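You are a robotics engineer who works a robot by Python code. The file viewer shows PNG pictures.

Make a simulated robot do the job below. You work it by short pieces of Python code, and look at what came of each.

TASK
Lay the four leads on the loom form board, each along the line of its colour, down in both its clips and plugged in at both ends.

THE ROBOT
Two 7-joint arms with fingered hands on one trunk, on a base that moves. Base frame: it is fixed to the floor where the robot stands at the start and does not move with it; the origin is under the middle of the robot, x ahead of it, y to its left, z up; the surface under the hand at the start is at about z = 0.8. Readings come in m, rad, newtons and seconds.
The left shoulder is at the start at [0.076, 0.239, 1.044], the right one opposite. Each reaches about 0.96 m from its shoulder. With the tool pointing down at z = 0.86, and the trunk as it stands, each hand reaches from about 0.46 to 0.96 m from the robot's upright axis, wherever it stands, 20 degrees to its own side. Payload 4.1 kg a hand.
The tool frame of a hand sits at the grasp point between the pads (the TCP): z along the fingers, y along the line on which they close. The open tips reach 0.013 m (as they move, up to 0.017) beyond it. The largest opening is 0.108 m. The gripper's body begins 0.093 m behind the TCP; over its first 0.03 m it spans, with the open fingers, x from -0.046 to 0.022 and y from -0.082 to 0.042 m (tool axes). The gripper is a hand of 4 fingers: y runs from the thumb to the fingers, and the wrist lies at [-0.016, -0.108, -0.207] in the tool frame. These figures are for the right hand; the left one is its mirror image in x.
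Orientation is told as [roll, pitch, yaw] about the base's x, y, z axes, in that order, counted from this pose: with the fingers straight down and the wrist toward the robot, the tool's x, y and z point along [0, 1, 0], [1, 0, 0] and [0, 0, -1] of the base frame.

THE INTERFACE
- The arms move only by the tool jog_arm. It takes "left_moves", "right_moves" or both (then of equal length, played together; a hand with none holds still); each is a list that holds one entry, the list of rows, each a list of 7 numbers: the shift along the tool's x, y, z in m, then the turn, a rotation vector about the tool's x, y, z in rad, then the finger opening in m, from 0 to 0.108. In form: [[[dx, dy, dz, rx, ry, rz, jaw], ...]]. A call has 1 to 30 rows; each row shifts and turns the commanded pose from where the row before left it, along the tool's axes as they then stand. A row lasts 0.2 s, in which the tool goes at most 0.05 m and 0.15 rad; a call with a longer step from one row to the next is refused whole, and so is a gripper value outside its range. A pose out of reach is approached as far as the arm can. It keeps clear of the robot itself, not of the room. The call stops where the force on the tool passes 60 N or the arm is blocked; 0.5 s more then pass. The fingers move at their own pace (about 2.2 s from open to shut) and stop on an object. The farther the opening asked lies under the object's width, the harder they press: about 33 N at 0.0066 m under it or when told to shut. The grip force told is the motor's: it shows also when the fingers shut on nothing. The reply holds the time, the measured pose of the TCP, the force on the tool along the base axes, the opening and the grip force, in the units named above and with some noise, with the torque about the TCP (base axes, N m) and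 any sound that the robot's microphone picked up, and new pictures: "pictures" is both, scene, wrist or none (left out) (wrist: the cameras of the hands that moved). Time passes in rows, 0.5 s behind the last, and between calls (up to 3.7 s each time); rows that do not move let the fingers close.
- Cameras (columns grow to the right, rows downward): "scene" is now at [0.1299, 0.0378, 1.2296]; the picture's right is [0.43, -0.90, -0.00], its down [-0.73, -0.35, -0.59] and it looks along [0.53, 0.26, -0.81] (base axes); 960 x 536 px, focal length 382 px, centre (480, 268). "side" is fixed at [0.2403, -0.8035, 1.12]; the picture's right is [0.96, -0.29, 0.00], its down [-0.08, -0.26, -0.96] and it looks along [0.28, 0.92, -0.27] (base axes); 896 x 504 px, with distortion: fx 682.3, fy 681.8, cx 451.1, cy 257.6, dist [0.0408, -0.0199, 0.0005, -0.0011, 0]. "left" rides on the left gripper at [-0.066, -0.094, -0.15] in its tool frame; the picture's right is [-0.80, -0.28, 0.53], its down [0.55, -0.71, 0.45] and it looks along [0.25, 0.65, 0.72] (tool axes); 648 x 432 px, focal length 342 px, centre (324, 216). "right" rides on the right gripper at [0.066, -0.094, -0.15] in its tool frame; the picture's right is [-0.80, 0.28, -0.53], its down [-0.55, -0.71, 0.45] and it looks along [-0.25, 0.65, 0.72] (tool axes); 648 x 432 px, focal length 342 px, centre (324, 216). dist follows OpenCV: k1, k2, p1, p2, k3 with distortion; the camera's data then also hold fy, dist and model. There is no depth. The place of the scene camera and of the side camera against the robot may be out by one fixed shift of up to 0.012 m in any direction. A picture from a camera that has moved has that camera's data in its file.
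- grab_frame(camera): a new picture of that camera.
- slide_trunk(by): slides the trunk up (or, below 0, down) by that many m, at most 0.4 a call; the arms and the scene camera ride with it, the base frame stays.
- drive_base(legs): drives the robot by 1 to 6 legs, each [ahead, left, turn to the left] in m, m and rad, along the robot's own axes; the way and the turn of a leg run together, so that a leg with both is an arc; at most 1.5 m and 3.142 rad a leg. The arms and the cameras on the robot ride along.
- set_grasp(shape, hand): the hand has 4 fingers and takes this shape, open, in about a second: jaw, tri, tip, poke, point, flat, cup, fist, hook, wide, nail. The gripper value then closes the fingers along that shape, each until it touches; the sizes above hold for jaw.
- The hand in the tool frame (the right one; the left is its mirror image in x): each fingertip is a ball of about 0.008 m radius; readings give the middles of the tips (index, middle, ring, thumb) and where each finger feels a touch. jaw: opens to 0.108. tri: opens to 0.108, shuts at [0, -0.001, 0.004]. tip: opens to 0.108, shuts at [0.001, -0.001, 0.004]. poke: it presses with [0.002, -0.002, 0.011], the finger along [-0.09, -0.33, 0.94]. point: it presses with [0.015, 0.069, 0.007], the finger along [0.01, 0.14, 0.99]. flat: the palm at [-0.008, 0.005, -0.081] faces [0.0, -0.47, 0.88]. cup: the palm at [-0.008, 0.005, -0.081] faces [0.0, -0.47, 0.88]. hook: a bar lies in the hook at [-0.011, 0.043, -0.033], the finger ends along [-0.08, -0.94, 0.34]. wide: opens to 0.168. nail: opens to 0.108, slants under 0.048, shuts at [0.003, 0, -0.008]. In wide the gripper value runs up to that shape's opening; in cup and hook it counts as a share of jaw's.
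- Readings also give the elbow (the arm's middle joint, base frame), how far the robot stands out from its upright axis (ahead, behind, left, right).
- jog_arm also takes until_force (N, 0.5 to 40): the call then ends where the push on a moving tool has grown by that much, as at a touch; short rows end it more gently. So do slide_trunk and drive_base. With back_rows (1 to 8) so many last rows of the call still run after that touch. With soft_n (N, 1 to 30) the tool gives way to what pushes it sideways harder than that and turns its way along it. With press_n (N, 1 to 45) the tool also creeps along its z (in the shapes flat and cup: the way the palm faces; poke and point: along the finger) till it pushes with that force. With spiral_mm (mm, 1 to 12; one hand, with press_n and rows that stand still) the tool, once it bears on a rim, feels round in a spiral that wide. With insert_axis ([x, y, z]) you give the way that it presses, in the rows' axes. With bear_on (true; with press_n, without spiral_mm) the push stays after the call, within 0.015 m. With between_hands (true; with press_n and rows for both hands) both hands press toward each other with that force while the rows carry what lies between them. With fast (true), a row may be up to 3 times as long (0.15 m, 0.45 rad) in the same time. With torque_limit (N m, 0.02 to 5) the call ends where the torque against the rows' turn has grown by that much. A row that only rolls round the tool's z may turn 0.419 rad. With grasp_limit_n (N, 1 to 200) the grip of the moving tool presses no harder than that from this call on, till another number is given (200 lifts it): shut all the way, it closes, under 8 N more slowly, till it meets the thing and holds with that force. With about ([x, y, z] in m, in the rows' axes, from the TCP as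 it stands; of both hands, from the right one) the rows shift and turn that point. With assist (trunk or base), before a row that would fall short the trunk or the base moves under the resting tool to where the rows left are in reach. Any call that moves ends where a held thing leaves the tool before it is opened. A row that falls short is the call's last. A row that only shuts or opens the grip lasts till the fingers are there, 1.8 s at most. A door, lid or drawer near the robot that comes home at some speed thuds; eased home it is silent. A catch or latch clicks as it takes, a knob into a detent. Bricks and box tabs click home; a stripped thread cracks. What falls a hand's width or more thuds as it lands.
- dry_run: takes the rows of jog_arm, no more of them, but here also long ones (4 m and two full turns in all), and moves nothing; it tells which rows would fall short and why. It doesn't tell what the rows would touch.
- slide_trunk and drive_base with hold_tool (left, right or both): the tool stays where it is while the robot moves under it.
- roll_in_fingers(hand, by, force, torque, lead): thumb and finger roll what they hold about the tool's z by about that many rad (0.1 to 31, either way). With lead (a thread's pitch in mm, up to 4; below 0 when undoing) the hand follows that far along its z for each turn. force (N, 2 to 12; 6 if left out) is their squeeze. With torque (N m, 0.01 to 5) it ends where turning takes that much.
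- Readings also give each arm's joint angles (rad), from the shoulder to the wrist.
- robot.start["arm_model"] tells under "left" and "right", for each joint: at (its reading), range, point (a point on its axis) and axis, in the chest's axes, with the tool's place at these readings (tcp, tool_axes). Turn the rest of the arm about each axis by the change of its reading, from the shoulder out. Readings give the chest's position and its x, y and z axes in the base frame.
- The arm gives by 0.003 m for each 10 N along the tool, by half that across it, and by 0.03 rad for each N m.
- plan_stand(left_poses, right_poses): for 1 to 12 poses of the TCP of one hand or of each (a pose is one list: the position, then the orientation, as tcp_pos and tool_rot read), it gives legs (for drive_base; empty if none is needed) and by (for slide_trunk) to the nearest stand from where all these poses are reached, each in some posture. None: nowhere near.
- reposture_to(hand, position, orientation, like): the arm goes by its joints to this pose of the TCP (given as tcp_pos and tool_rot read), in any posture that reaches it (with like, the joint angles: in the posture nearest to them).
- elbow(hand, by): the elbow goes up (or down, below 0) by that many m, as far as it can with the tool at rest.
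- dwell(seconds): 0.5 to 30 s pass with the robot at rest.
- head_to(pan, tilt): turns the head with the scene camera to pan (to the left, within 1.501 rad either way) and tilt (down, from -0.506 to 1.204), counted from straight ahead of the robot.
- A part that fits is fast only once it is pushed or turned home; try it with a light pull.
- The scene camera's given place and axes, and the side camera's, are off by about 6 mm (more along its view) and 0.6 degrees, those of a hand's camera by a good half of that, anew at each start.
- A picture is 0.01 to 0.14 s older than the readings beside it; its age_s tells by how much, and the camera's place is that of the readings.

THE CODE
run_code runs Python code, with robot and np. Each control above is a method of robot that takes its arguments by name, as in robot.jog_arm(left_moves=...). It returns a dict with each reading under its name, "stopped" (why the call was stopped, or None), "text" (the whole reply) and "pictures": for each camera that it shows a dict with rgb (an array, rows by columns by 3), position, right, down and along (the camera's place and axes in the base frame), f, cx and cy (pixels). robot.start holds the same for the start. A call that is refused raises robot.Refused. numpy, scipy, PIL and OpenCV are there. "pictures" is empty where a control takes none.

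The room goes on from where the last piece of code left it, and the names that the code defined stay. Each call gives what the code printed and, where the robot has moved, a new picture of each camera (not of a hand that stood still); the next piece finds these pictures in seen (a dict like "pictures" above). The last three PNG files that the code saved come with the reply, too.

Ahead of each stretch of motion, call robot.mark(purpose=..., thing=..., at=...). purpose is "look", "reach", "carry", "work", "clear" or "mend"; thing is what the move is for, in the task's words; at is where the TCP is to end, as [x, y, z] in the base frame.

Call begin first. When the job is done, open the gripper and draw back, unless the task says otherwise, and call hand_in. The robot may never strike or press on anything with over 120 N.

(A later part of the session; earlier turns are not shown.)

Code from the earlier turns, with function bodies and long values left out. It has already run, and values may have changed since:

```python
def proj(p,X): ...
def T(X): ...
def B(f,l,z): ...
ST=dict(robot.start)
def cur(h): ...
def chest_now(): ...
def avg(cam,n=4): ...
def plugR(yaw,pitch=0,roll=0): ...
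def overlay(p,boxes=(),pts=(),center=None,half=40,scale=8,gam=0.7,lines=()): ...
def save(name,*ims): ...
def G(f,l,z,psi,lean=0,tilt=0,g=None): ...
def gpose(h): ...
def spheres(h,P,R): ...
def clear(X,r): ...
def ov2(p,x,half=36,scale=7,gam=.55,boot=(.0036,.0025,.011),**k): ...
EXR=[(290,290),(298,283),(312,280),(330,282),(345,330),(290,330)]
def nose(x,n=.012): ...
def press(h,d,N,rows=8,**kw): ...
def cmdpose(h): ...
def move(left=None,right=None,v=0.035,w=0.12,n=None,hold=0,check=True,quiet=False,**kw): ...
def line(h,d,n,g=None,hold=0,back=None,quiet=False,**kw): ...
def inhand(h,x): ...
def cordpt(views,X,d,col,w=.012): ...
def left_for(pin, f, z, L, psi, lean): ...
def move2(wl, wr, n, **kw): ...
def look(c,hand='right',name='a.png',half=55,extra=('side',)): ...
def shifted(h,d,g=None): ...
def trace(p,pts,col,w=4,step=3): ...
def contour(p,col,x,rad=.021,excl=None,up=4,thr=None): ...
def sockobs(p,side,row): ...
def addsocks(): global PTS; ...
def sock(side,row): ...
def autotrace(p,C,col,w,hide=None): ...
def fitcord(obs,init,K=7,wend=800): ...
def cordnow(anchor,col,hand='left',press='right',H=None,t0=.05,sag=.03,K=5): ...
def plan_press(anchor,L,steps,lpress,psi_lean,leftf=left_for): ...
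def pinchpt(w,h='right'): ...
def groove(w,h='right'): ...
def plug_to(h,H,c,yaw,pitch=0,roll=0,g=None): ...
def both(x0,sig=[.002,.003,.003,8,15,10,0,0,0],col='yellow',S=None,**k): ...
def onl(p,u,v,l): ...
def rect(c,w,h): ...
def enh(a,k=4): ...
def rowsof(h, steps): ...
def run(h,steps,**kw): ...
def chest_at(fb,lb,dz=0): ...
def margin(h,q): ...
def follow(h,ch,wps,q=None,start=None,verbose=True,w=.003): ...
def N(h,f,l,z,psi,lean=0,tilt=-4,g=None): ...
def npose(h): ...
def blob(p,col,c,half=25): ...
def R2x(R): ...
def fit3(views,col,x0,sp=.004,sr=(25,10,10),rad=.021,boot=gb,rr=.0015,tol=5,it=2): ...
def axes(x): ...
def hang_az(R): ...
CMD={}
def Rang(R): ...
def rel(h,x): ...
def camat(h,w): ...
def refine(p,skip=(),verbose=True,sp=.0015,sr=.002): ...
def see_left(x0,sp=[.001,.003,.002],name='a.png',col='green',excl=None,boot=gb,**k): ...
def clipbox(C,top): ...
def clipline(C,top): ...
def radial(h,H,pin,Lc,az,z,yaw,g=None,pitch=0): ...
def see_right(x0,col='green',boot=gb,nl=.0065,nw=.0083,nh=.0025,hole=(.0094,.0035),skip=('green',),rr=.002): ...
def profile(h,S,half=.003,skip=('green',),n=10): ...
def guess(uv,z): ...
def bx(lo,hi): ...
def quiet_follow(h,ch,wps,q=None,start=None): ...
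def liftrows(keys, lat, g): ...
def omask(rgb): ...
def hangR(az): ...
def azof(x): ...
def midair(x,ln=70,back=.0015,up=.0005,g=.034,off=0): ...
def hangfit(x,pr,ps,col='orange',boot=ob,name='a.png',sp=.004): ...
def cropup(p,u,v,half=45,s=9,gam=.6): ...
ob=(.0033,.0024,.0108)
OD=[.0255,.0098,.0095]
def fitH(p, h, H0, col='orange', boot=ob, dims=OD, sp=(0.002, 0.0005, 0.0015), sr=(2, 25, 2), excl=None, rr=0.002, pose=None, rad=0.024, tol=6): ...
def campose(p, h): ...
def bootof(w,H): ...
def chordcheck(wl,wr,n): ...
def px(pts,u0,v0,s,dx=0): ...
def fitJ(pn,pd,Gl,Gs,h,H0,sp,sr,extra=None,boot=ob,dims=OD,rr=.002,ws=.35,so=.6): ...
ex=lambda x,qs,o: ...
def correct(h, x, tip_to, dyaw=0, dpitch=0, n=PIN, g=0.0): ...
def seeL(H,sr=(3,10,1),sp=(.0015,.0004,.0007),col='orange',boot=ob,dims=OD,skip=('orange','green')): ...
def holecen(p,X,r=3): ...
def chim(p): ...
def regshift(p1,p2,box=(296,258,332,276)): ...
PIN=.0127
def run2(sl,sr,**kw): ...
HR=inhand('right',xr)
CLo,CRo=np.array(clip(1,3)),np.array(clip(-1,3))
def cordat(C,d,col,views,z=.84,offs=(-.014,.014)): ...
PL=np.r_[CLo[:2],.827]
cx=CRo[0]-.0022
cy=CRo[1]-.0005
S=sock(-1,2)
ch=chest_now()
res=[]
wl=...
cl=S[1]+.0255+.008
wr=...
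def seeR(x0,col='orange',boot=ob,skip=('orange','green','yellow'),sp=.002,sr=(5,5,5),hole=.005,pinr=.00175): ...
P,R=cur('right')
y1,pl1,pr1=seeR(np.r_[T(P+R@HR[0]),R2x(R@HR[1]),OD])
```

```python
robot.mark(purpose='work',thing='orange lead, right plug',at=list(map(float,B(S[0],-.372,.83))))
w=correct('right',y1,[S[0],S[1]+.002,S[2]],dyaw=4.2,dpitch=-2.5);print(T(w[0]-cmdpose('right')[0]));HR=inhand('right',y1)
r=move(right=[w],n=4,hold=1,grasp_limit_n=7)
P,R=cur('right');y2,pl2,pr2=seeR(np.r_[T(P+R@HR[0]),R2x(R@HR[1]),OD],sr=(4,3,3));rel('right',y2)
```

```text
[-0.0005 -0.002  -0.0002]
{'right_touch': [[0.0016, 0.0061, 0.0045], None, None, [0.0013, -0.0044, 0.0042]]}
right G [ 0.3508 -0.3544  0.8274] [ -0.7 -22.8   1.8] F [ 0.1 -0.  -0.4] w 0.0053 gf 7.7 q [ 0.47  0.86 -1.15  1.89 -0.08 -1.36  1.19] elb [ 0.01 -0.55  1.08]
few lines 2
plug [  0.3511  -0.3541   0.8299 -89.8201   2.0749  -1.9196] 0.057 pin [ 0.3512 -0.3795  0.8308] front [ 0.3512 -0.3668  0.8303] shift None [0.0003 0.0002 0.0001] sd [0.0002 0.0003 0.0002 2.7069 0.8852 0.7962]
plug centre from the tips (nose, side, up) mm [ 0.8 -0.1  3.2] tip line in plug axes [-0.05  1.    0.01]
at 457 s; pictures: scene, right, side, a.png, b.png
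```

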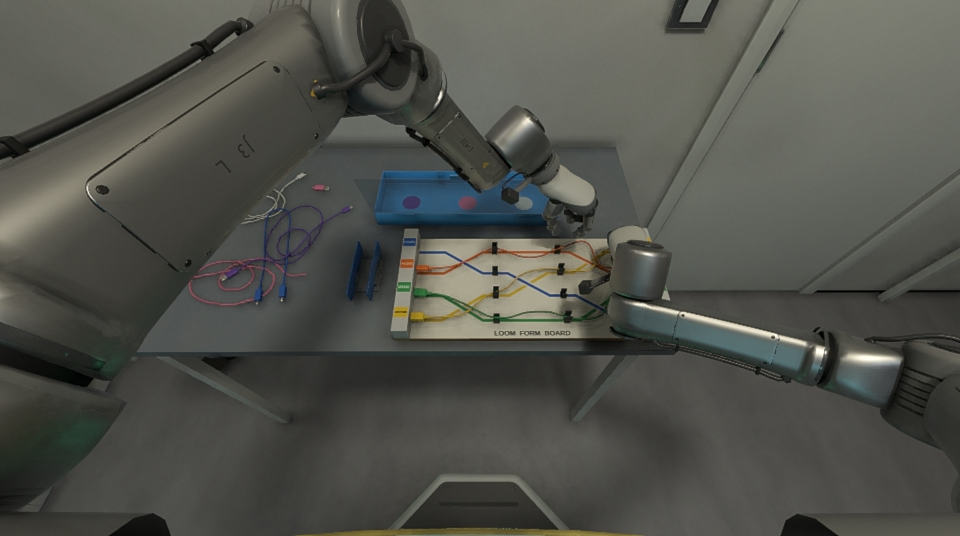

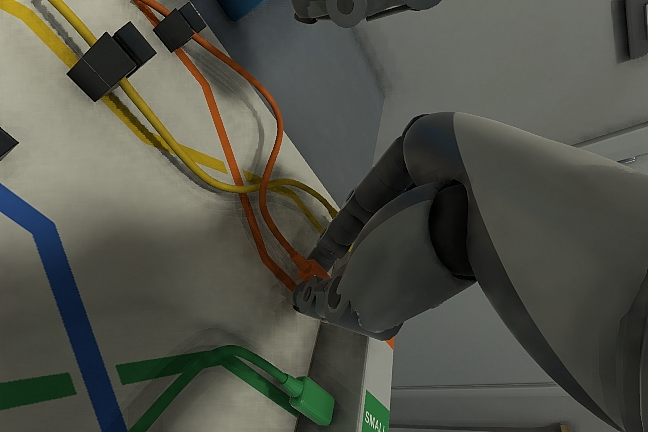

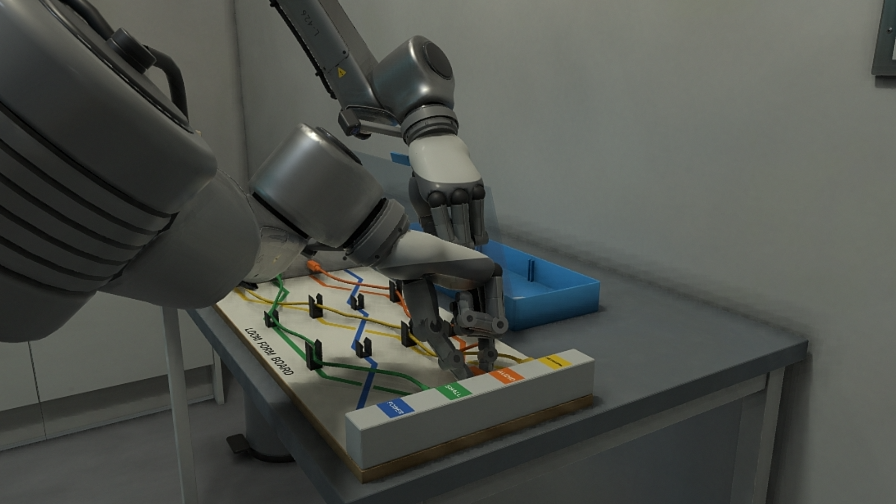

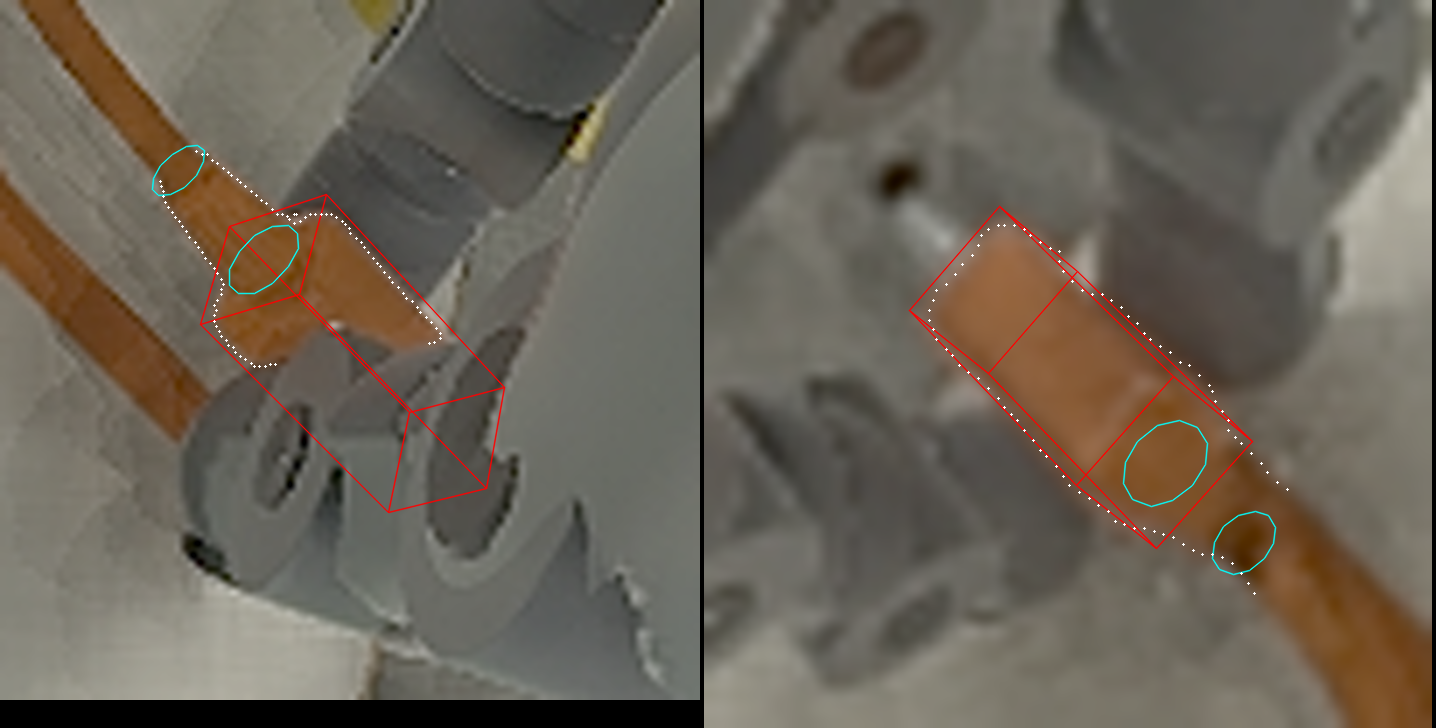

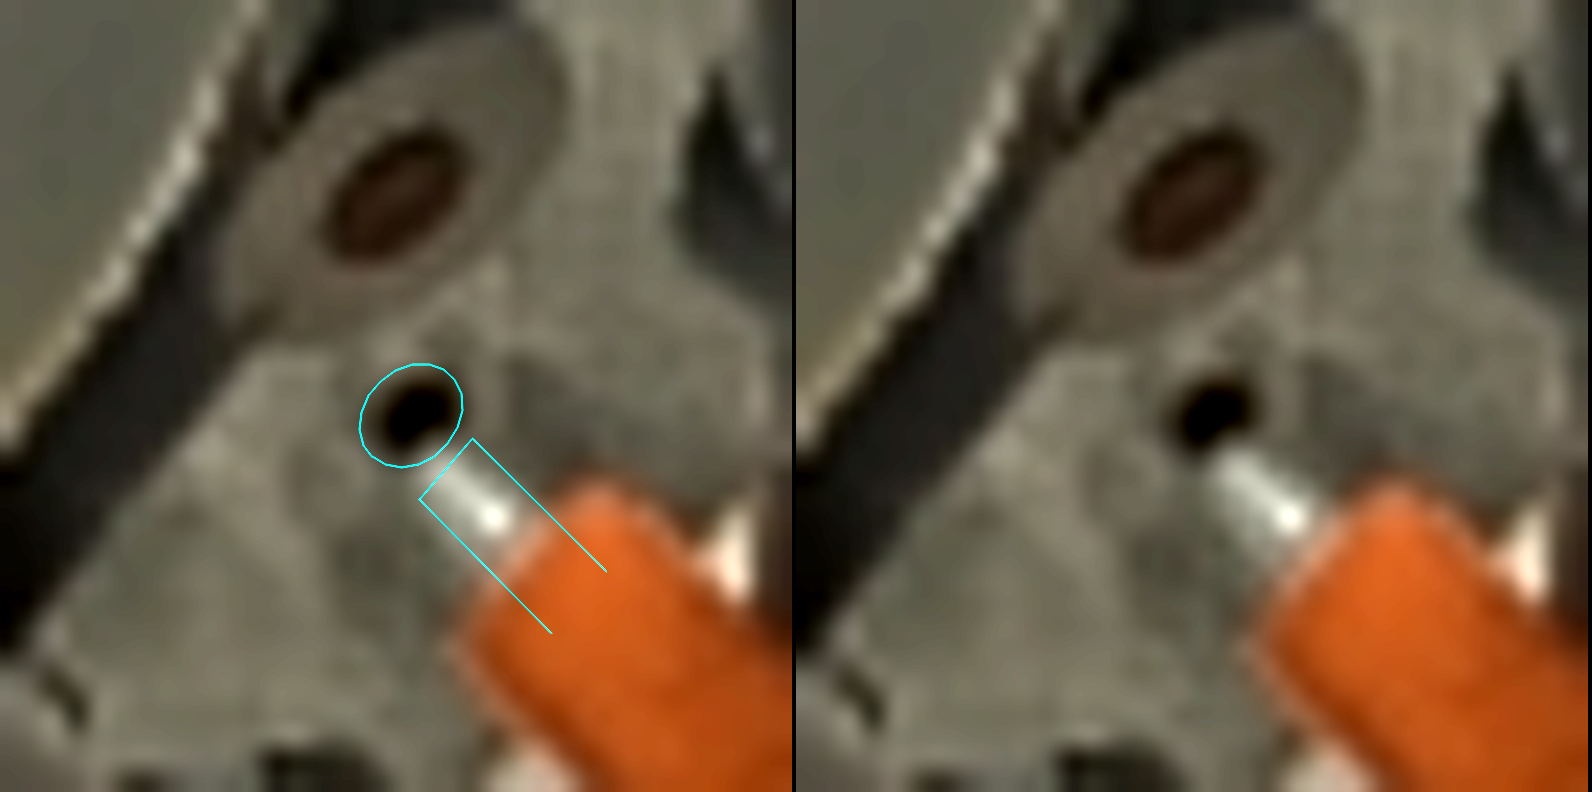

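```python
HR=inhand('right',y2);p0=gpose('right')[0]
r=run('right',[((-.0002,-.0015,-.0002),0.)]*2+[((0,-.0013,0),0.)]*8,until_force=3);print(gpose('right')[0]-p0)
P,R=cur('right');y3,pl3,pr3=seeR(np.r_[T(P+R@HR[0]),R2x(R@HR[1]),OD],sr=(4,4,3));rel('right',y3)
```

```text
STOPPED stopped in row 10 (right hand): the force on the tool changed by as much as was asked; the comm
{'right_touch': [[0.0006, 0.0054, 0.0035], None, None, [0.0013, -0.005, 0.004]]}
right G [ 0.3497 -0.3625  0.8273] [ -0.7 -22.8   1.8] F [ 0.9 -0.2  0. ] w 0.0056 gf 7.3 q [ 0.46  0.87 -1.14  1.89 -0.08 -1.34  1.19] elb [ 0.01 -0.55  1.08]
[-0.0012 -0.0081 -0.0001]
few lines 0
plug [  0.3496  -0.3624   0.8307 -88.6494   1.9447  -2.9446] 0.061 pin [ 0.3502 -0.3879  0.8316] front [ 0.3499 -0.3752  0.8312] shift None [0.0002 0.0001 0.    ] sd [0.0002 0.0003 0.0002 2.6547 1.0063 0.8315]
plug centre from the tips (nose, side, up) mm [ 0.9 -0.2  3. ] tip line in plug axes [-0.02  0.99  0.13]
at 460 s; pictures: scene, right, side, a.png, b.png
```

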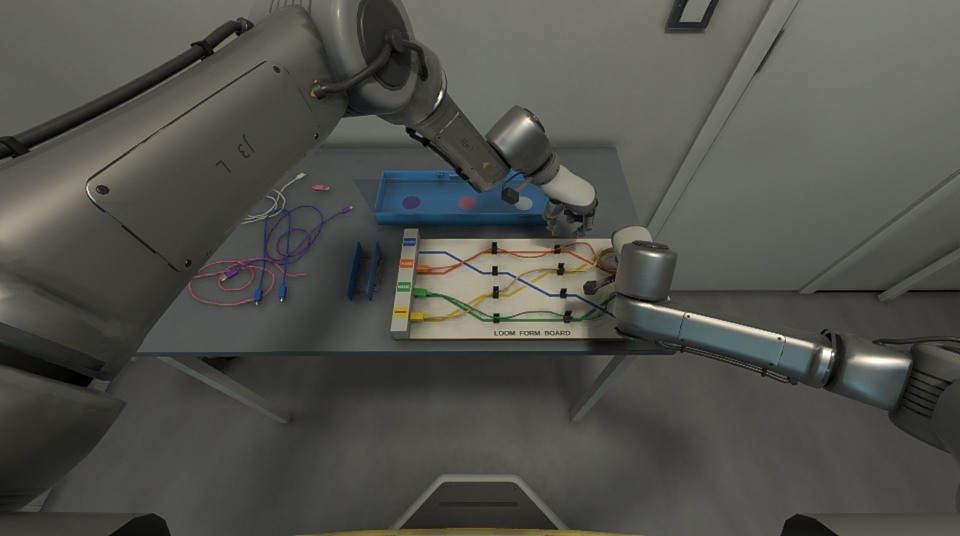

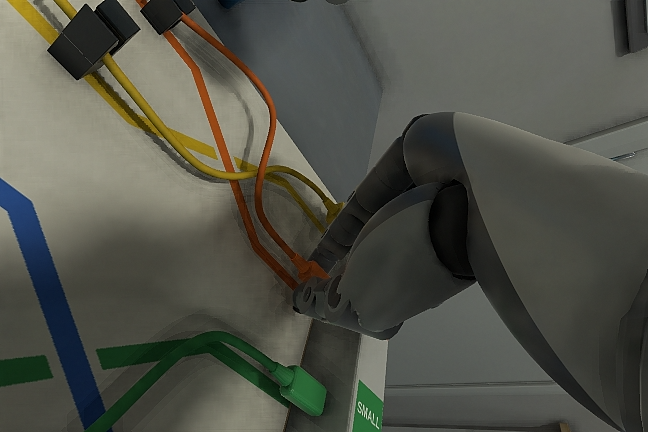

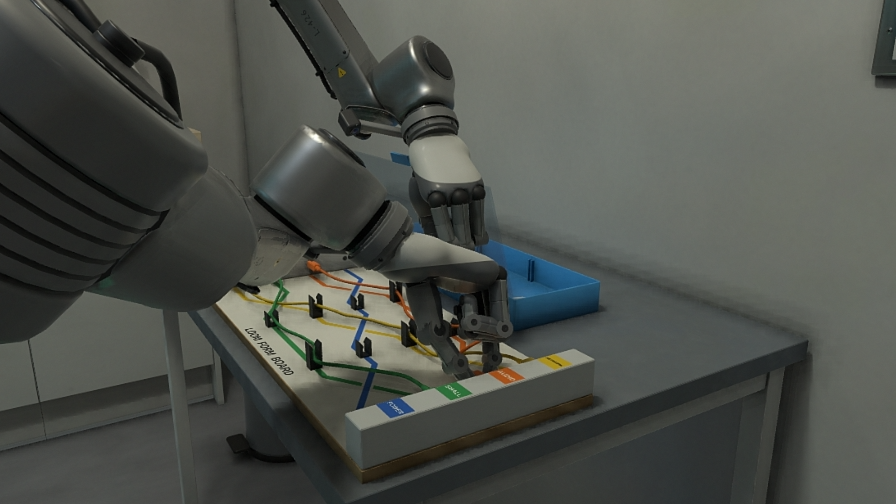

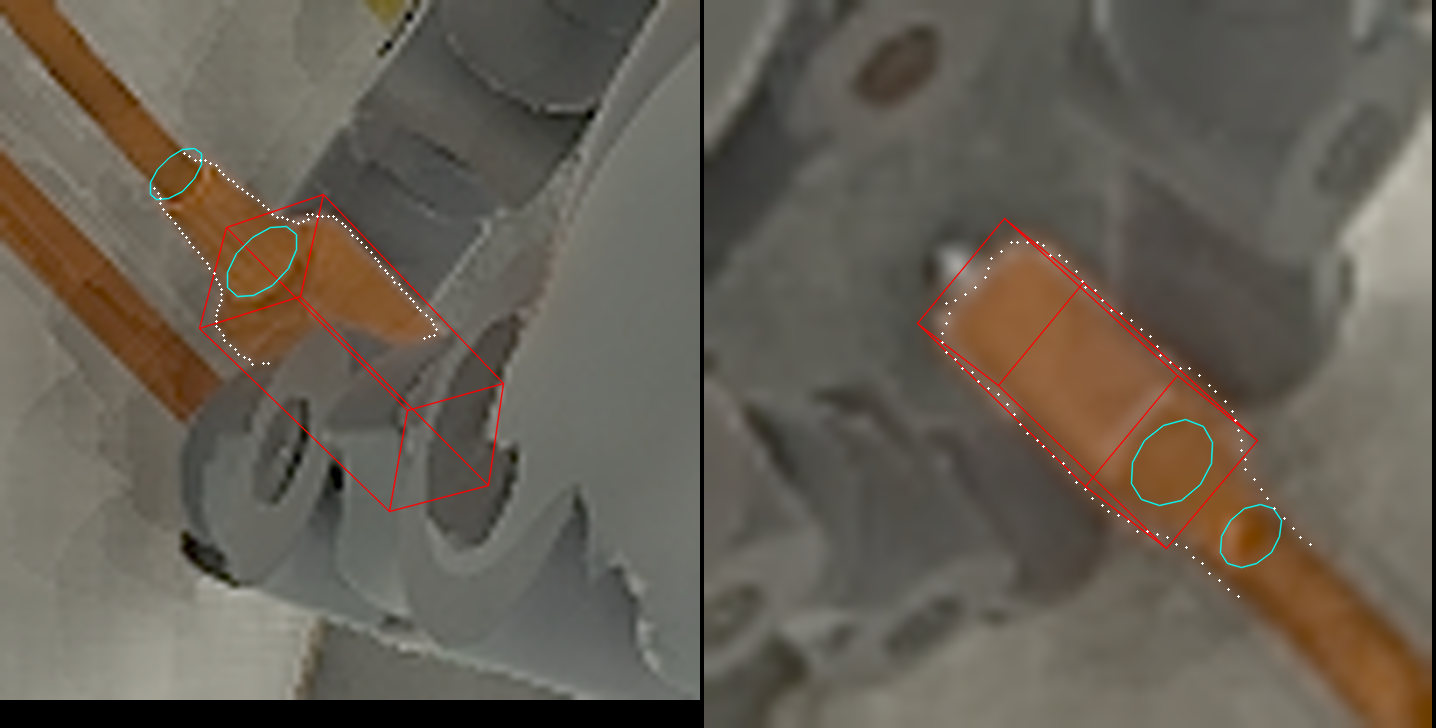

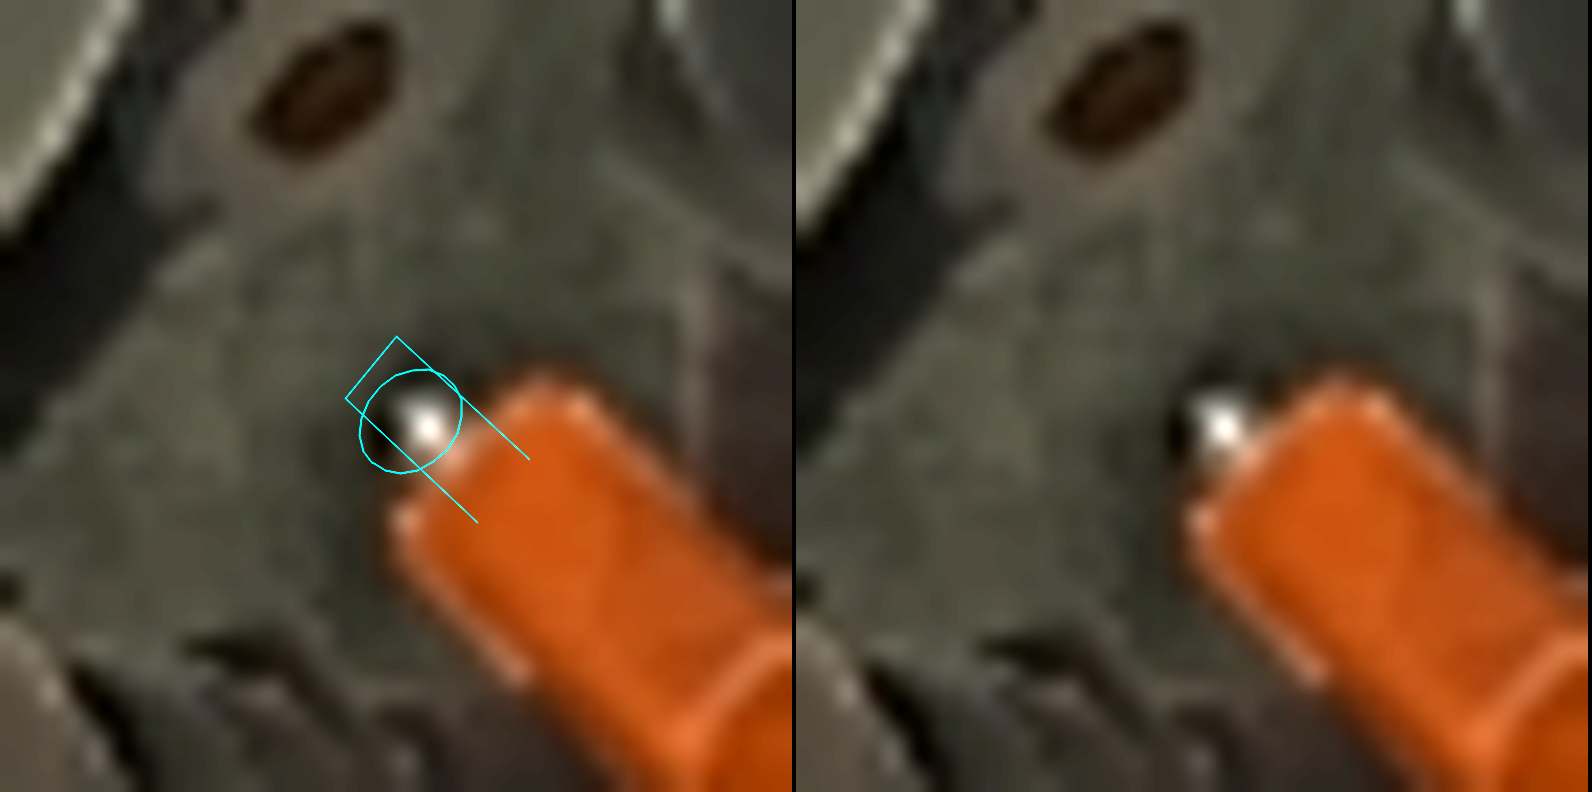

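```python
HR=inhand('right',y3);p0=gpose('right')[0]
r=run('right',[((.0005,-.0007,-.0001),0.)]*2+[((0,-.001,0),0.)]*6,until_force=4.5);print(gpose('right')[0]-p0)
P,R=cur('right');y4,pl4,pr4=seeR(np.r_[T(P+R@HR[0]),R2x(R@HR[1]),OD],sr=(4,4,3));rel('right',y4)
```

```text
STOPPED stopped in row 8 (right hand): the force on the tool changed by as much as was asked; the comma
{'right_touch': [[0.0006, 0.0047, 0.0041], None, None, [0.0009, -0.0054, 0.0041]]}
right G [ 0.3514 -0.3655  0.8279] [ -0.7 -22.8   1.8] F [-0.7  1.6 -0.3] w 0.0055 gf 7.6 q [ 0.45  0.88 -1.14  1.89 -0.07 -1.33  1.18] elb [ 0.01 -0.55  1.09]
[ 0.0018 -0.0031  0.0006]
few lines 0
plug [  0.3506  -0.3658   0.8306 -91.8702   2.0616  -2.8616] 0.061 pin [ 0.3497 -0.3912  0.8315] front [ 0.3501 -0.3785  0.831 ] shift None [0.0003 0.0001 0.0001] sd [0.0002 0.0003 0.0002 2.8525 0.9195 0.8707]
plug centre from the tips (nose, side, up) mm [ 0.8 -0.3  2.5] tip line in plug axes [-0.04  0.99  0.1 ]
at 462 s; pictures: scene, side, a.png, b.png
```

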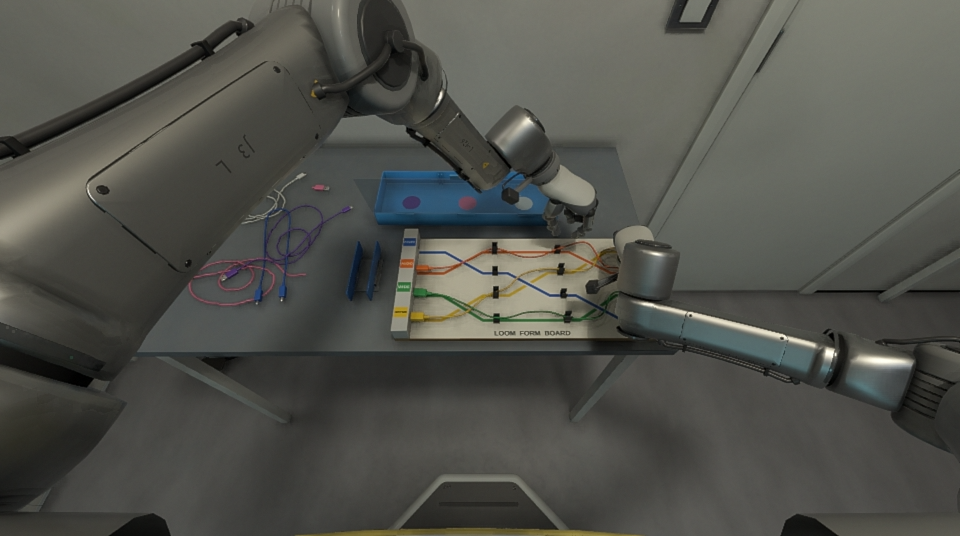

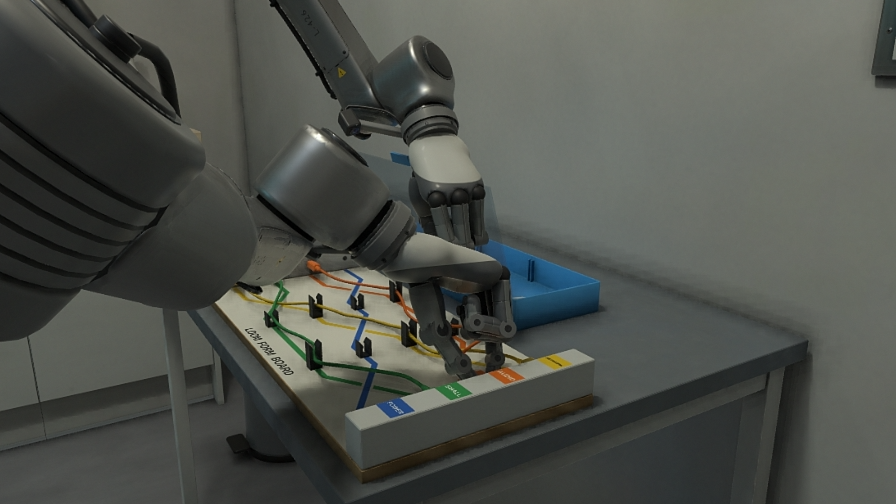

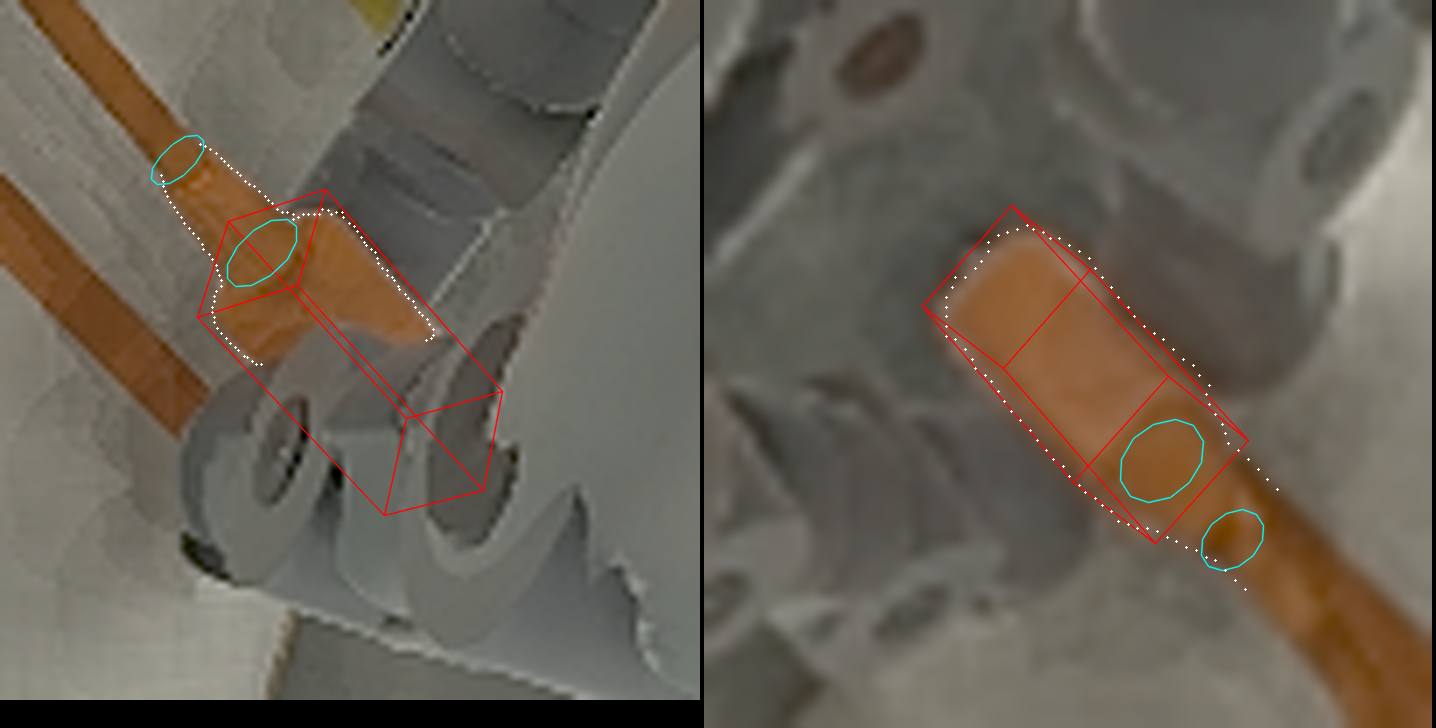

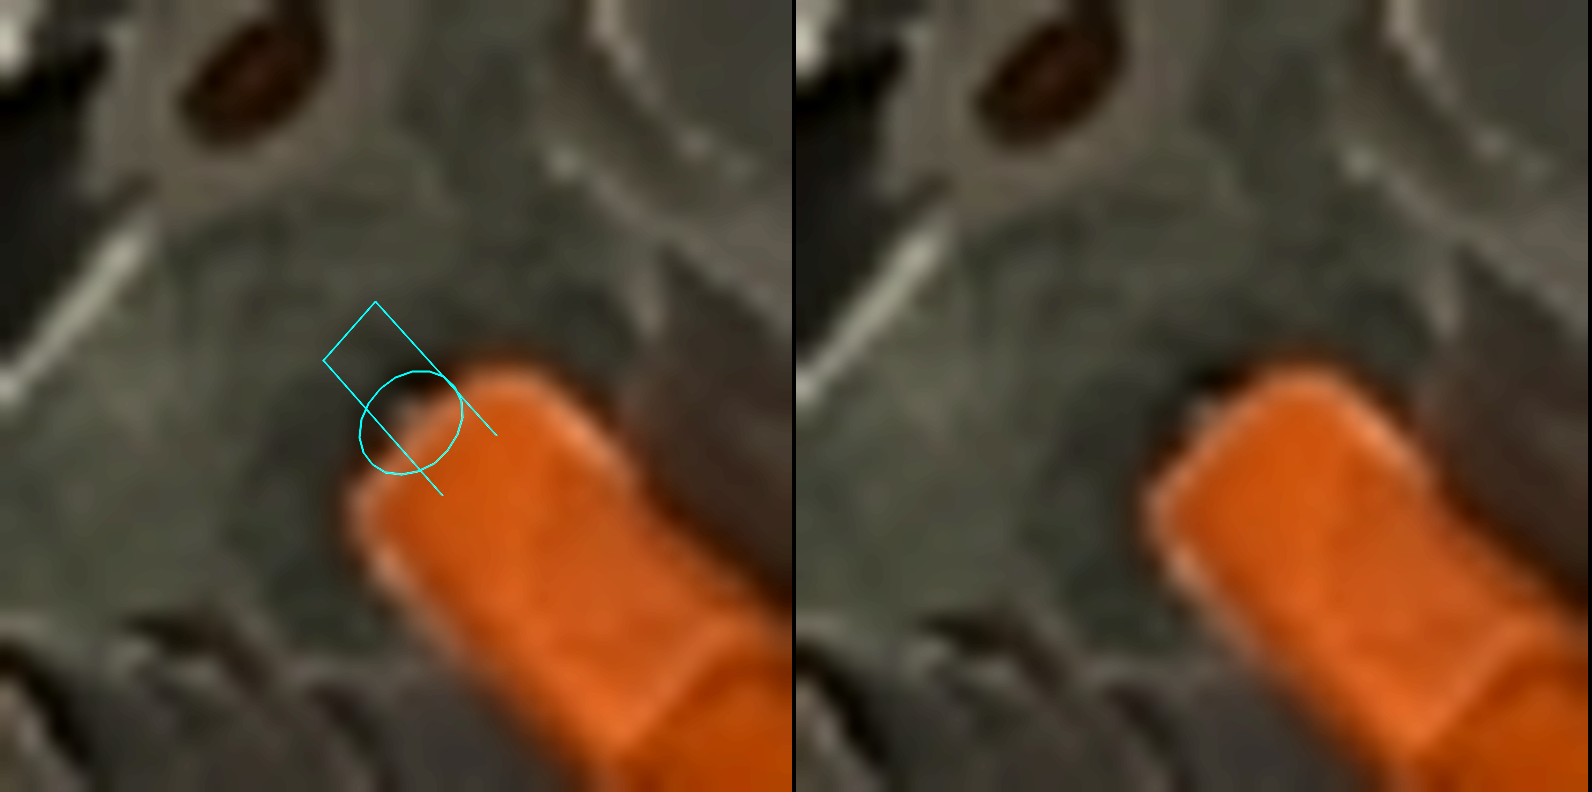

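```python
HR=inhand('right',y4);p0=gpose('right')[0]
r=press('right',(0,-1,0),13,8,grasp_limit_n=20);CMD['right']=None;print(gpose('right')[0]-p0,T(ST['right_wrist_force']))
P,R=cur('right');y5,pl5,pr5=seeR(np.r_[T(P+R@HR[0]),R2x(R@HR[1]),OD],sr=(4,4,3));rel('right',y5)
```

```text
{'right_touch': [[0.0015, 0.0054, 0.0041], None, None, [0.0009, -0.0049, 0.0036]], 'heard': 'snap'}
right G [ 0.3495 -0.3726  0.8279] [ -0.6 -22.5   1.9] F [-1.5  7.7 -0.5] w 0.0053 gf 19.7 q [ 0.44  0.9  -1.13  1.89 -0.07 -1.31  1.18] elb [ 0.01 -0.56  1.09]
[[0.002, 0.0096, 0.0038], [-0.0096, -0.0017, -0.0641], [-0.026, -0.004, -0.0713], [0.0014, -0.0098, 0.0029]]
[-0.0019 -0.0071 -0.    ] [-3.1303  8.3115  0.    ]
few lines 0
plug [  0.3509  -0.3707   0.8314 -92.6898   2.2351  -2.4825] 0.064 pin [ 0.3497 -0.3961  0.8324] front [ 0.3503 -0.3834  0.8319] shift None [0.0003 0.0002 0.0001] sd [0.0002 0.0003 0.0003 2.8138 0.9692 0.9427]
plug centre from the tips (nose, side, up) mm [-0.1  1.4  3.6] tip line in plug axes [-0.07  0.99  0.09]
at 464 s; pictures: scene, right, side, a.png, b.png
```

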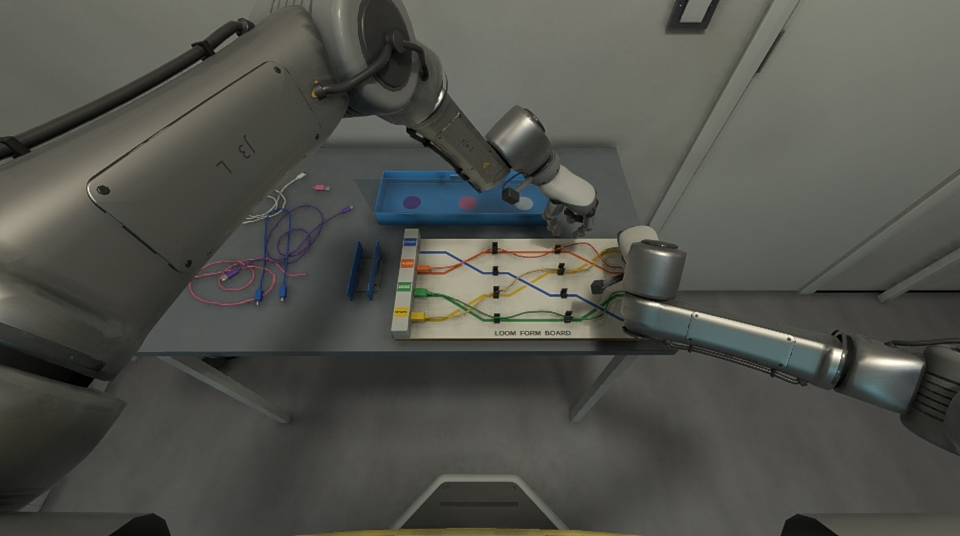

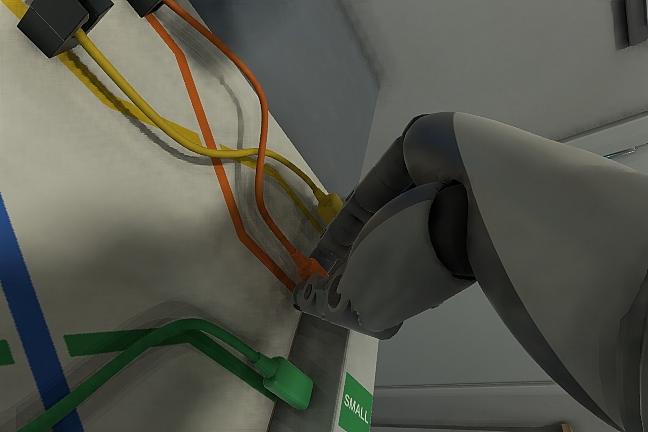

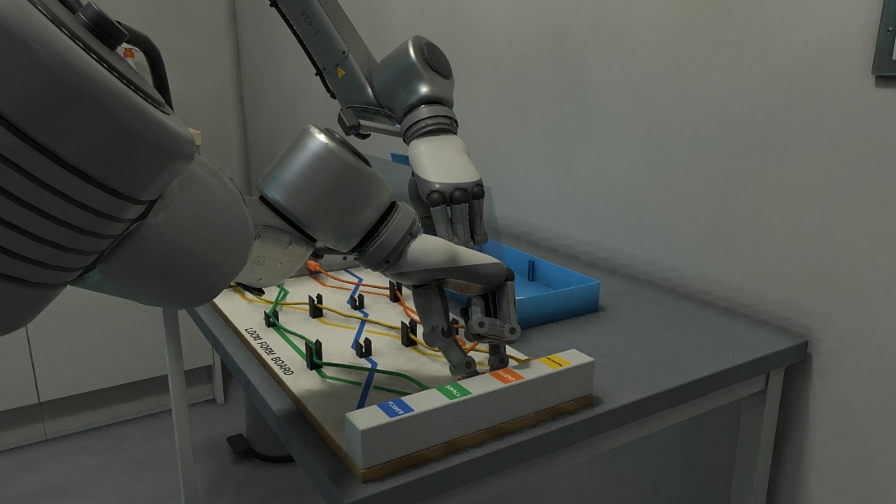

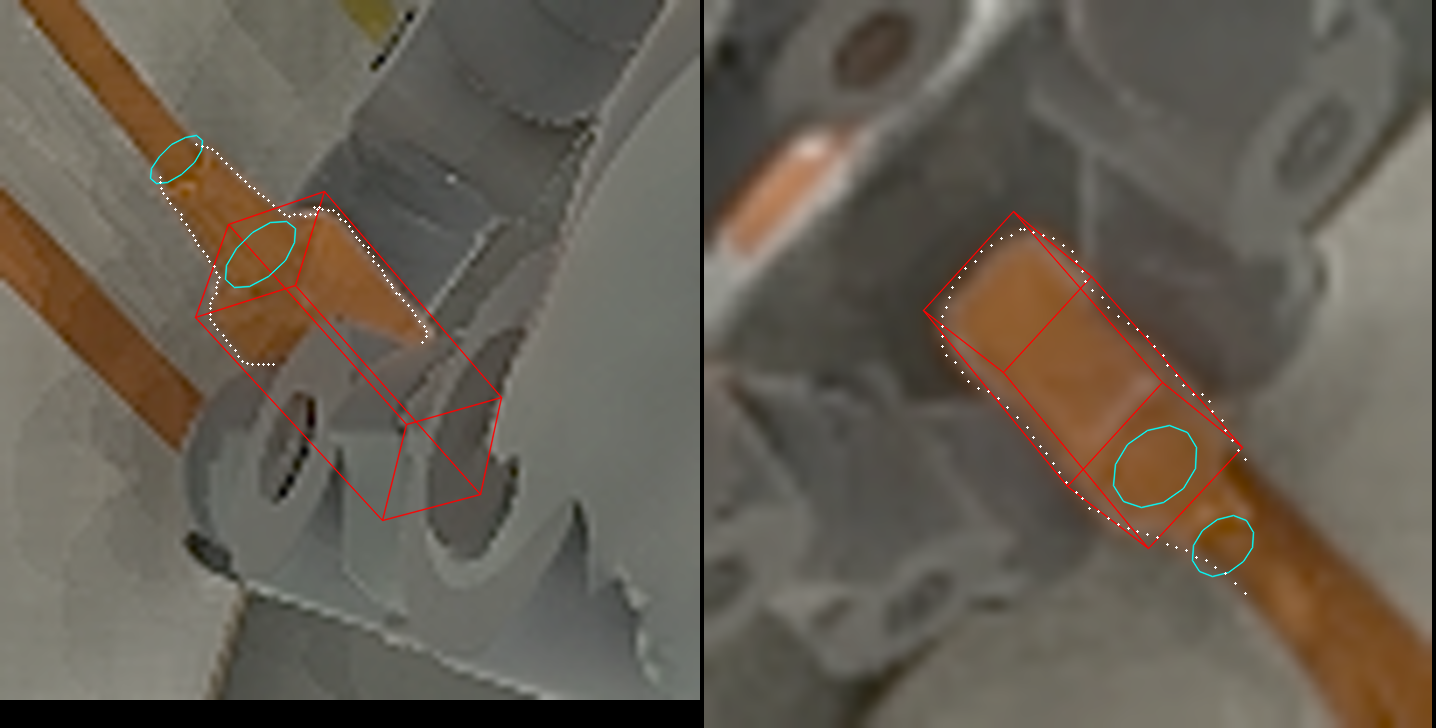

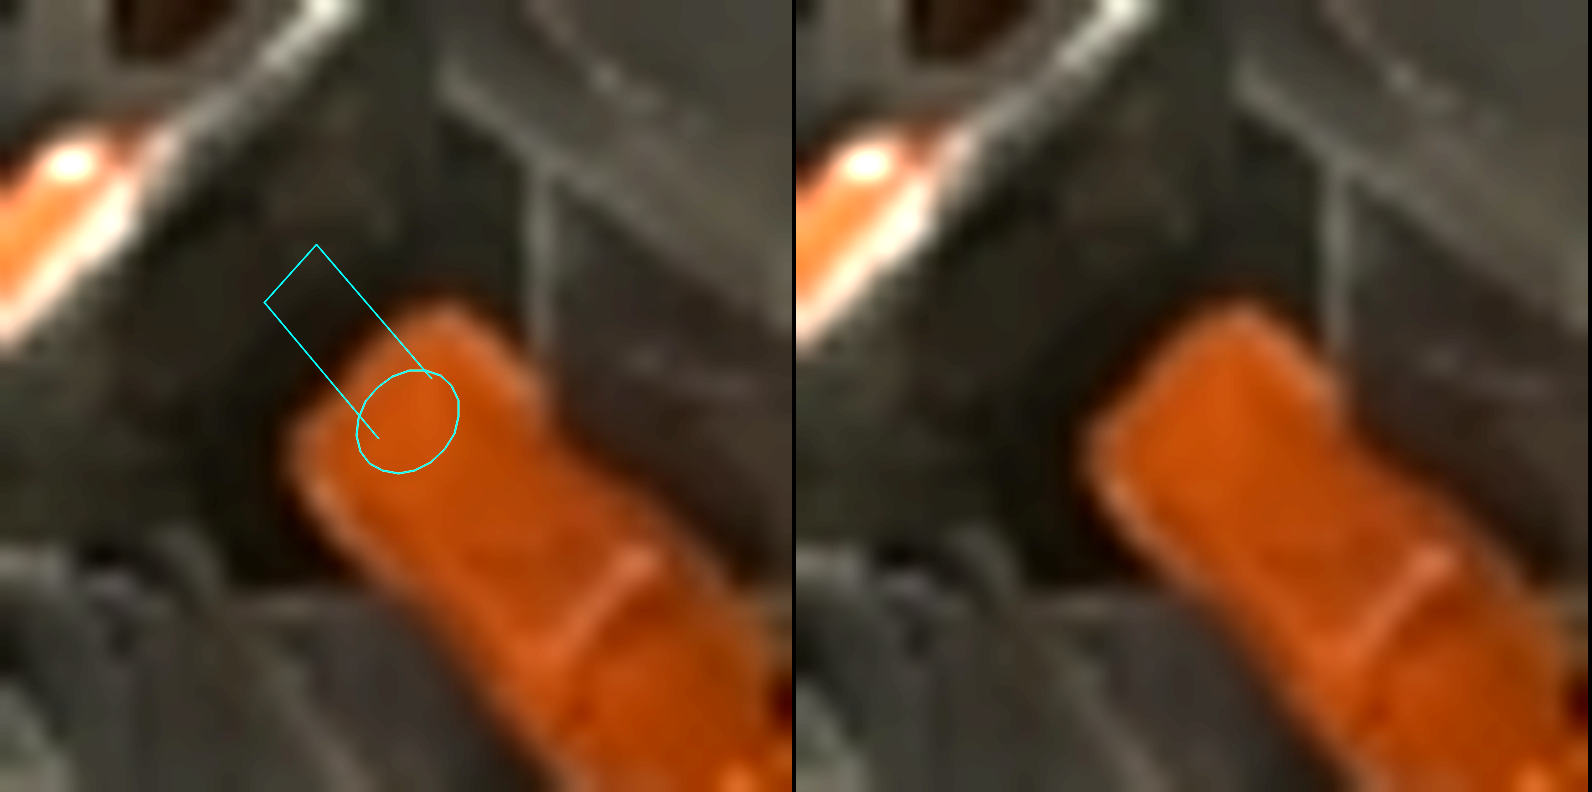

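```python
r=line('right',(-.0008,.005,0),4,hold=3)
P,R=cur('right');y6,pl6,pr6=seeR(y5,sr=(4,4,3))
ps=avg('scene',5)
save('b.png',overlay(pl6,center=B(*CRo[:2],.822),half=45,scale=9,gam=.5),overlay(pr6,center=B(*CRo[:2],.822),half=45,scale=9,gam=.5),overlay(ps,center=B(.40,-.15,.822),half=50,scale=8,gam=.6))
```

```text
{'right_touch': [[0.0017, 0.006, 0.0041], None, None, [0.0009, -0.0047, 0.0037]]}
right G [ 0.3499 -0.371   0.8287] [ -0.6 -22.5   1.7] F [ 0.9 -0.2  0.6] w 0.0053 gf 20.0 q [ 0.44  0.89 -1.13  1.89 -0.07 -1.31  1.18] elb [ 0.   -0.56  1.09]
few lines 0
plug [  0.3502  -0.3704   0.8316 -91.867    2.6638  -2.5496] 0.066 pin [ 0.3494 -0.3958  0.8327] front [ 0.3498 -0.3831  0.8322] shift None [0.0004 0.0002 0.0001] sd [0.0002 0.0004 0.0003 2.8839 0.9663 0.888 ]
at 466 s; pictures: scene, side, a.png
```

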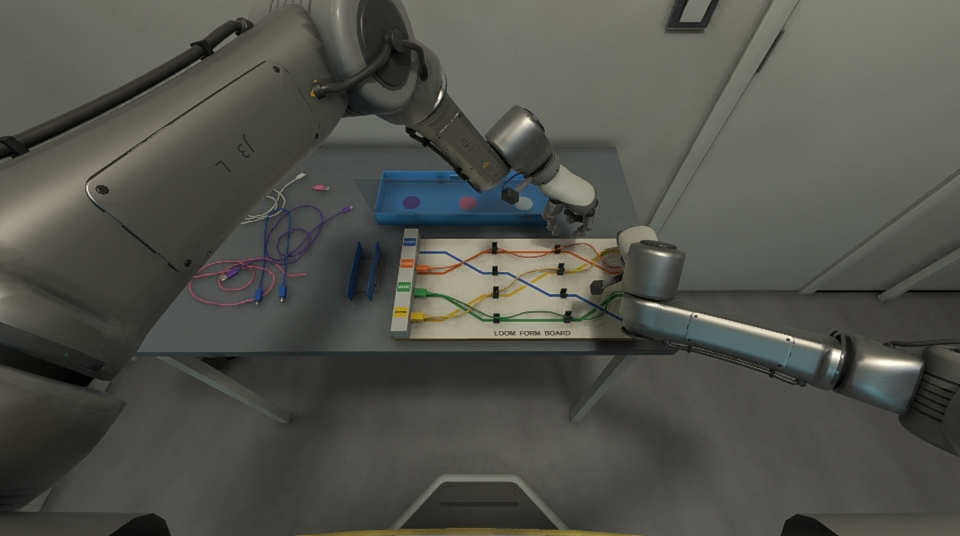

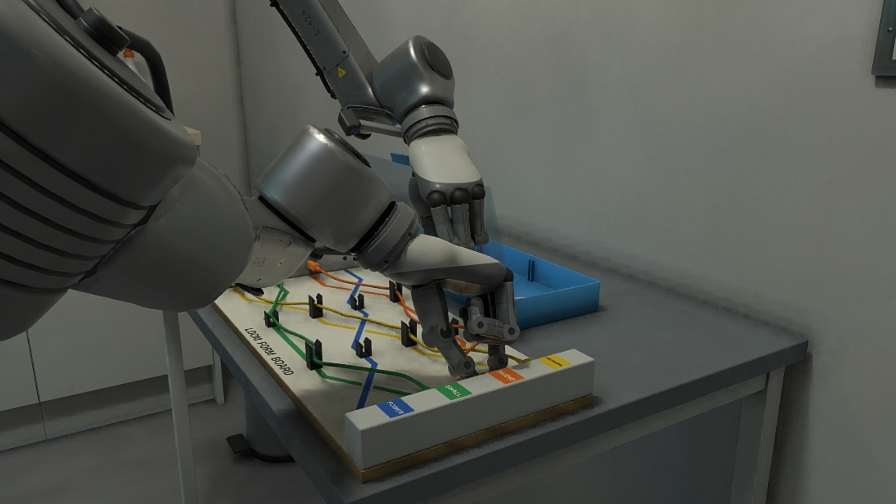

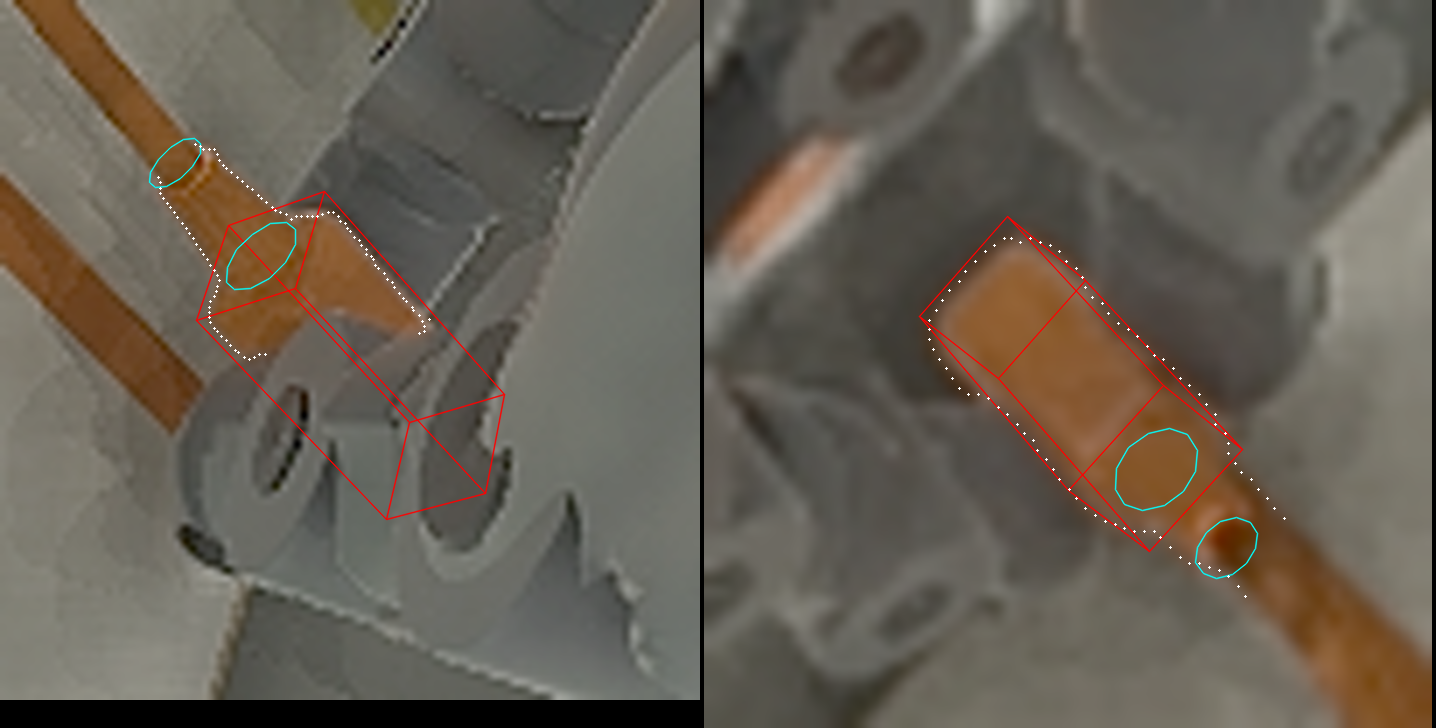

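```python
r=line('right',(0,.0016,0),2,hold=3)
y7,pl7,pr7=seeR(y6,sr=(4,4,3))
save('a.png',overlay(pl7,center=B(*CRo[:2],.822),half=40,scale=8,gam=.5),overlay(pr7,center=B(*CRo[:2],.822),half=40,scale=8,gam=.5),overlay(ps,center=B(.40,-.15,.822),half=50,scale=6,gam=.6))
```

```text
{'right_touch': [[0.0016, 0.0062, 0.0043], None, None, [0.0011, -0.0056, 0.0034]]}
right G [ 0.35   -0.3707  0.8286] [ -0.6 -22.5   1.7] F [ 0.6 -2.5  1. ] w 0.0053 gf 20.1 q [ 0.44  0.89 -1.13  1.89 -0.07 -1.32  1.18] elb [ 0.01 -0.56  1.09]
few lines 0
plug [  0.3503  -0.3701   0.8316 -91.854    3.2566  -3.2411] 0.062 pin [ 0.3495 -0.3955  0.8331] front [ 0.3499 -0.3828  0.8324] shift None [0.0003 0.0001 0.0001] sd [0.0002 0.0003 0.0003 2.857  0.9895 0.9251]
at 467 s; pictures: scene, side, b.png, a.png
```

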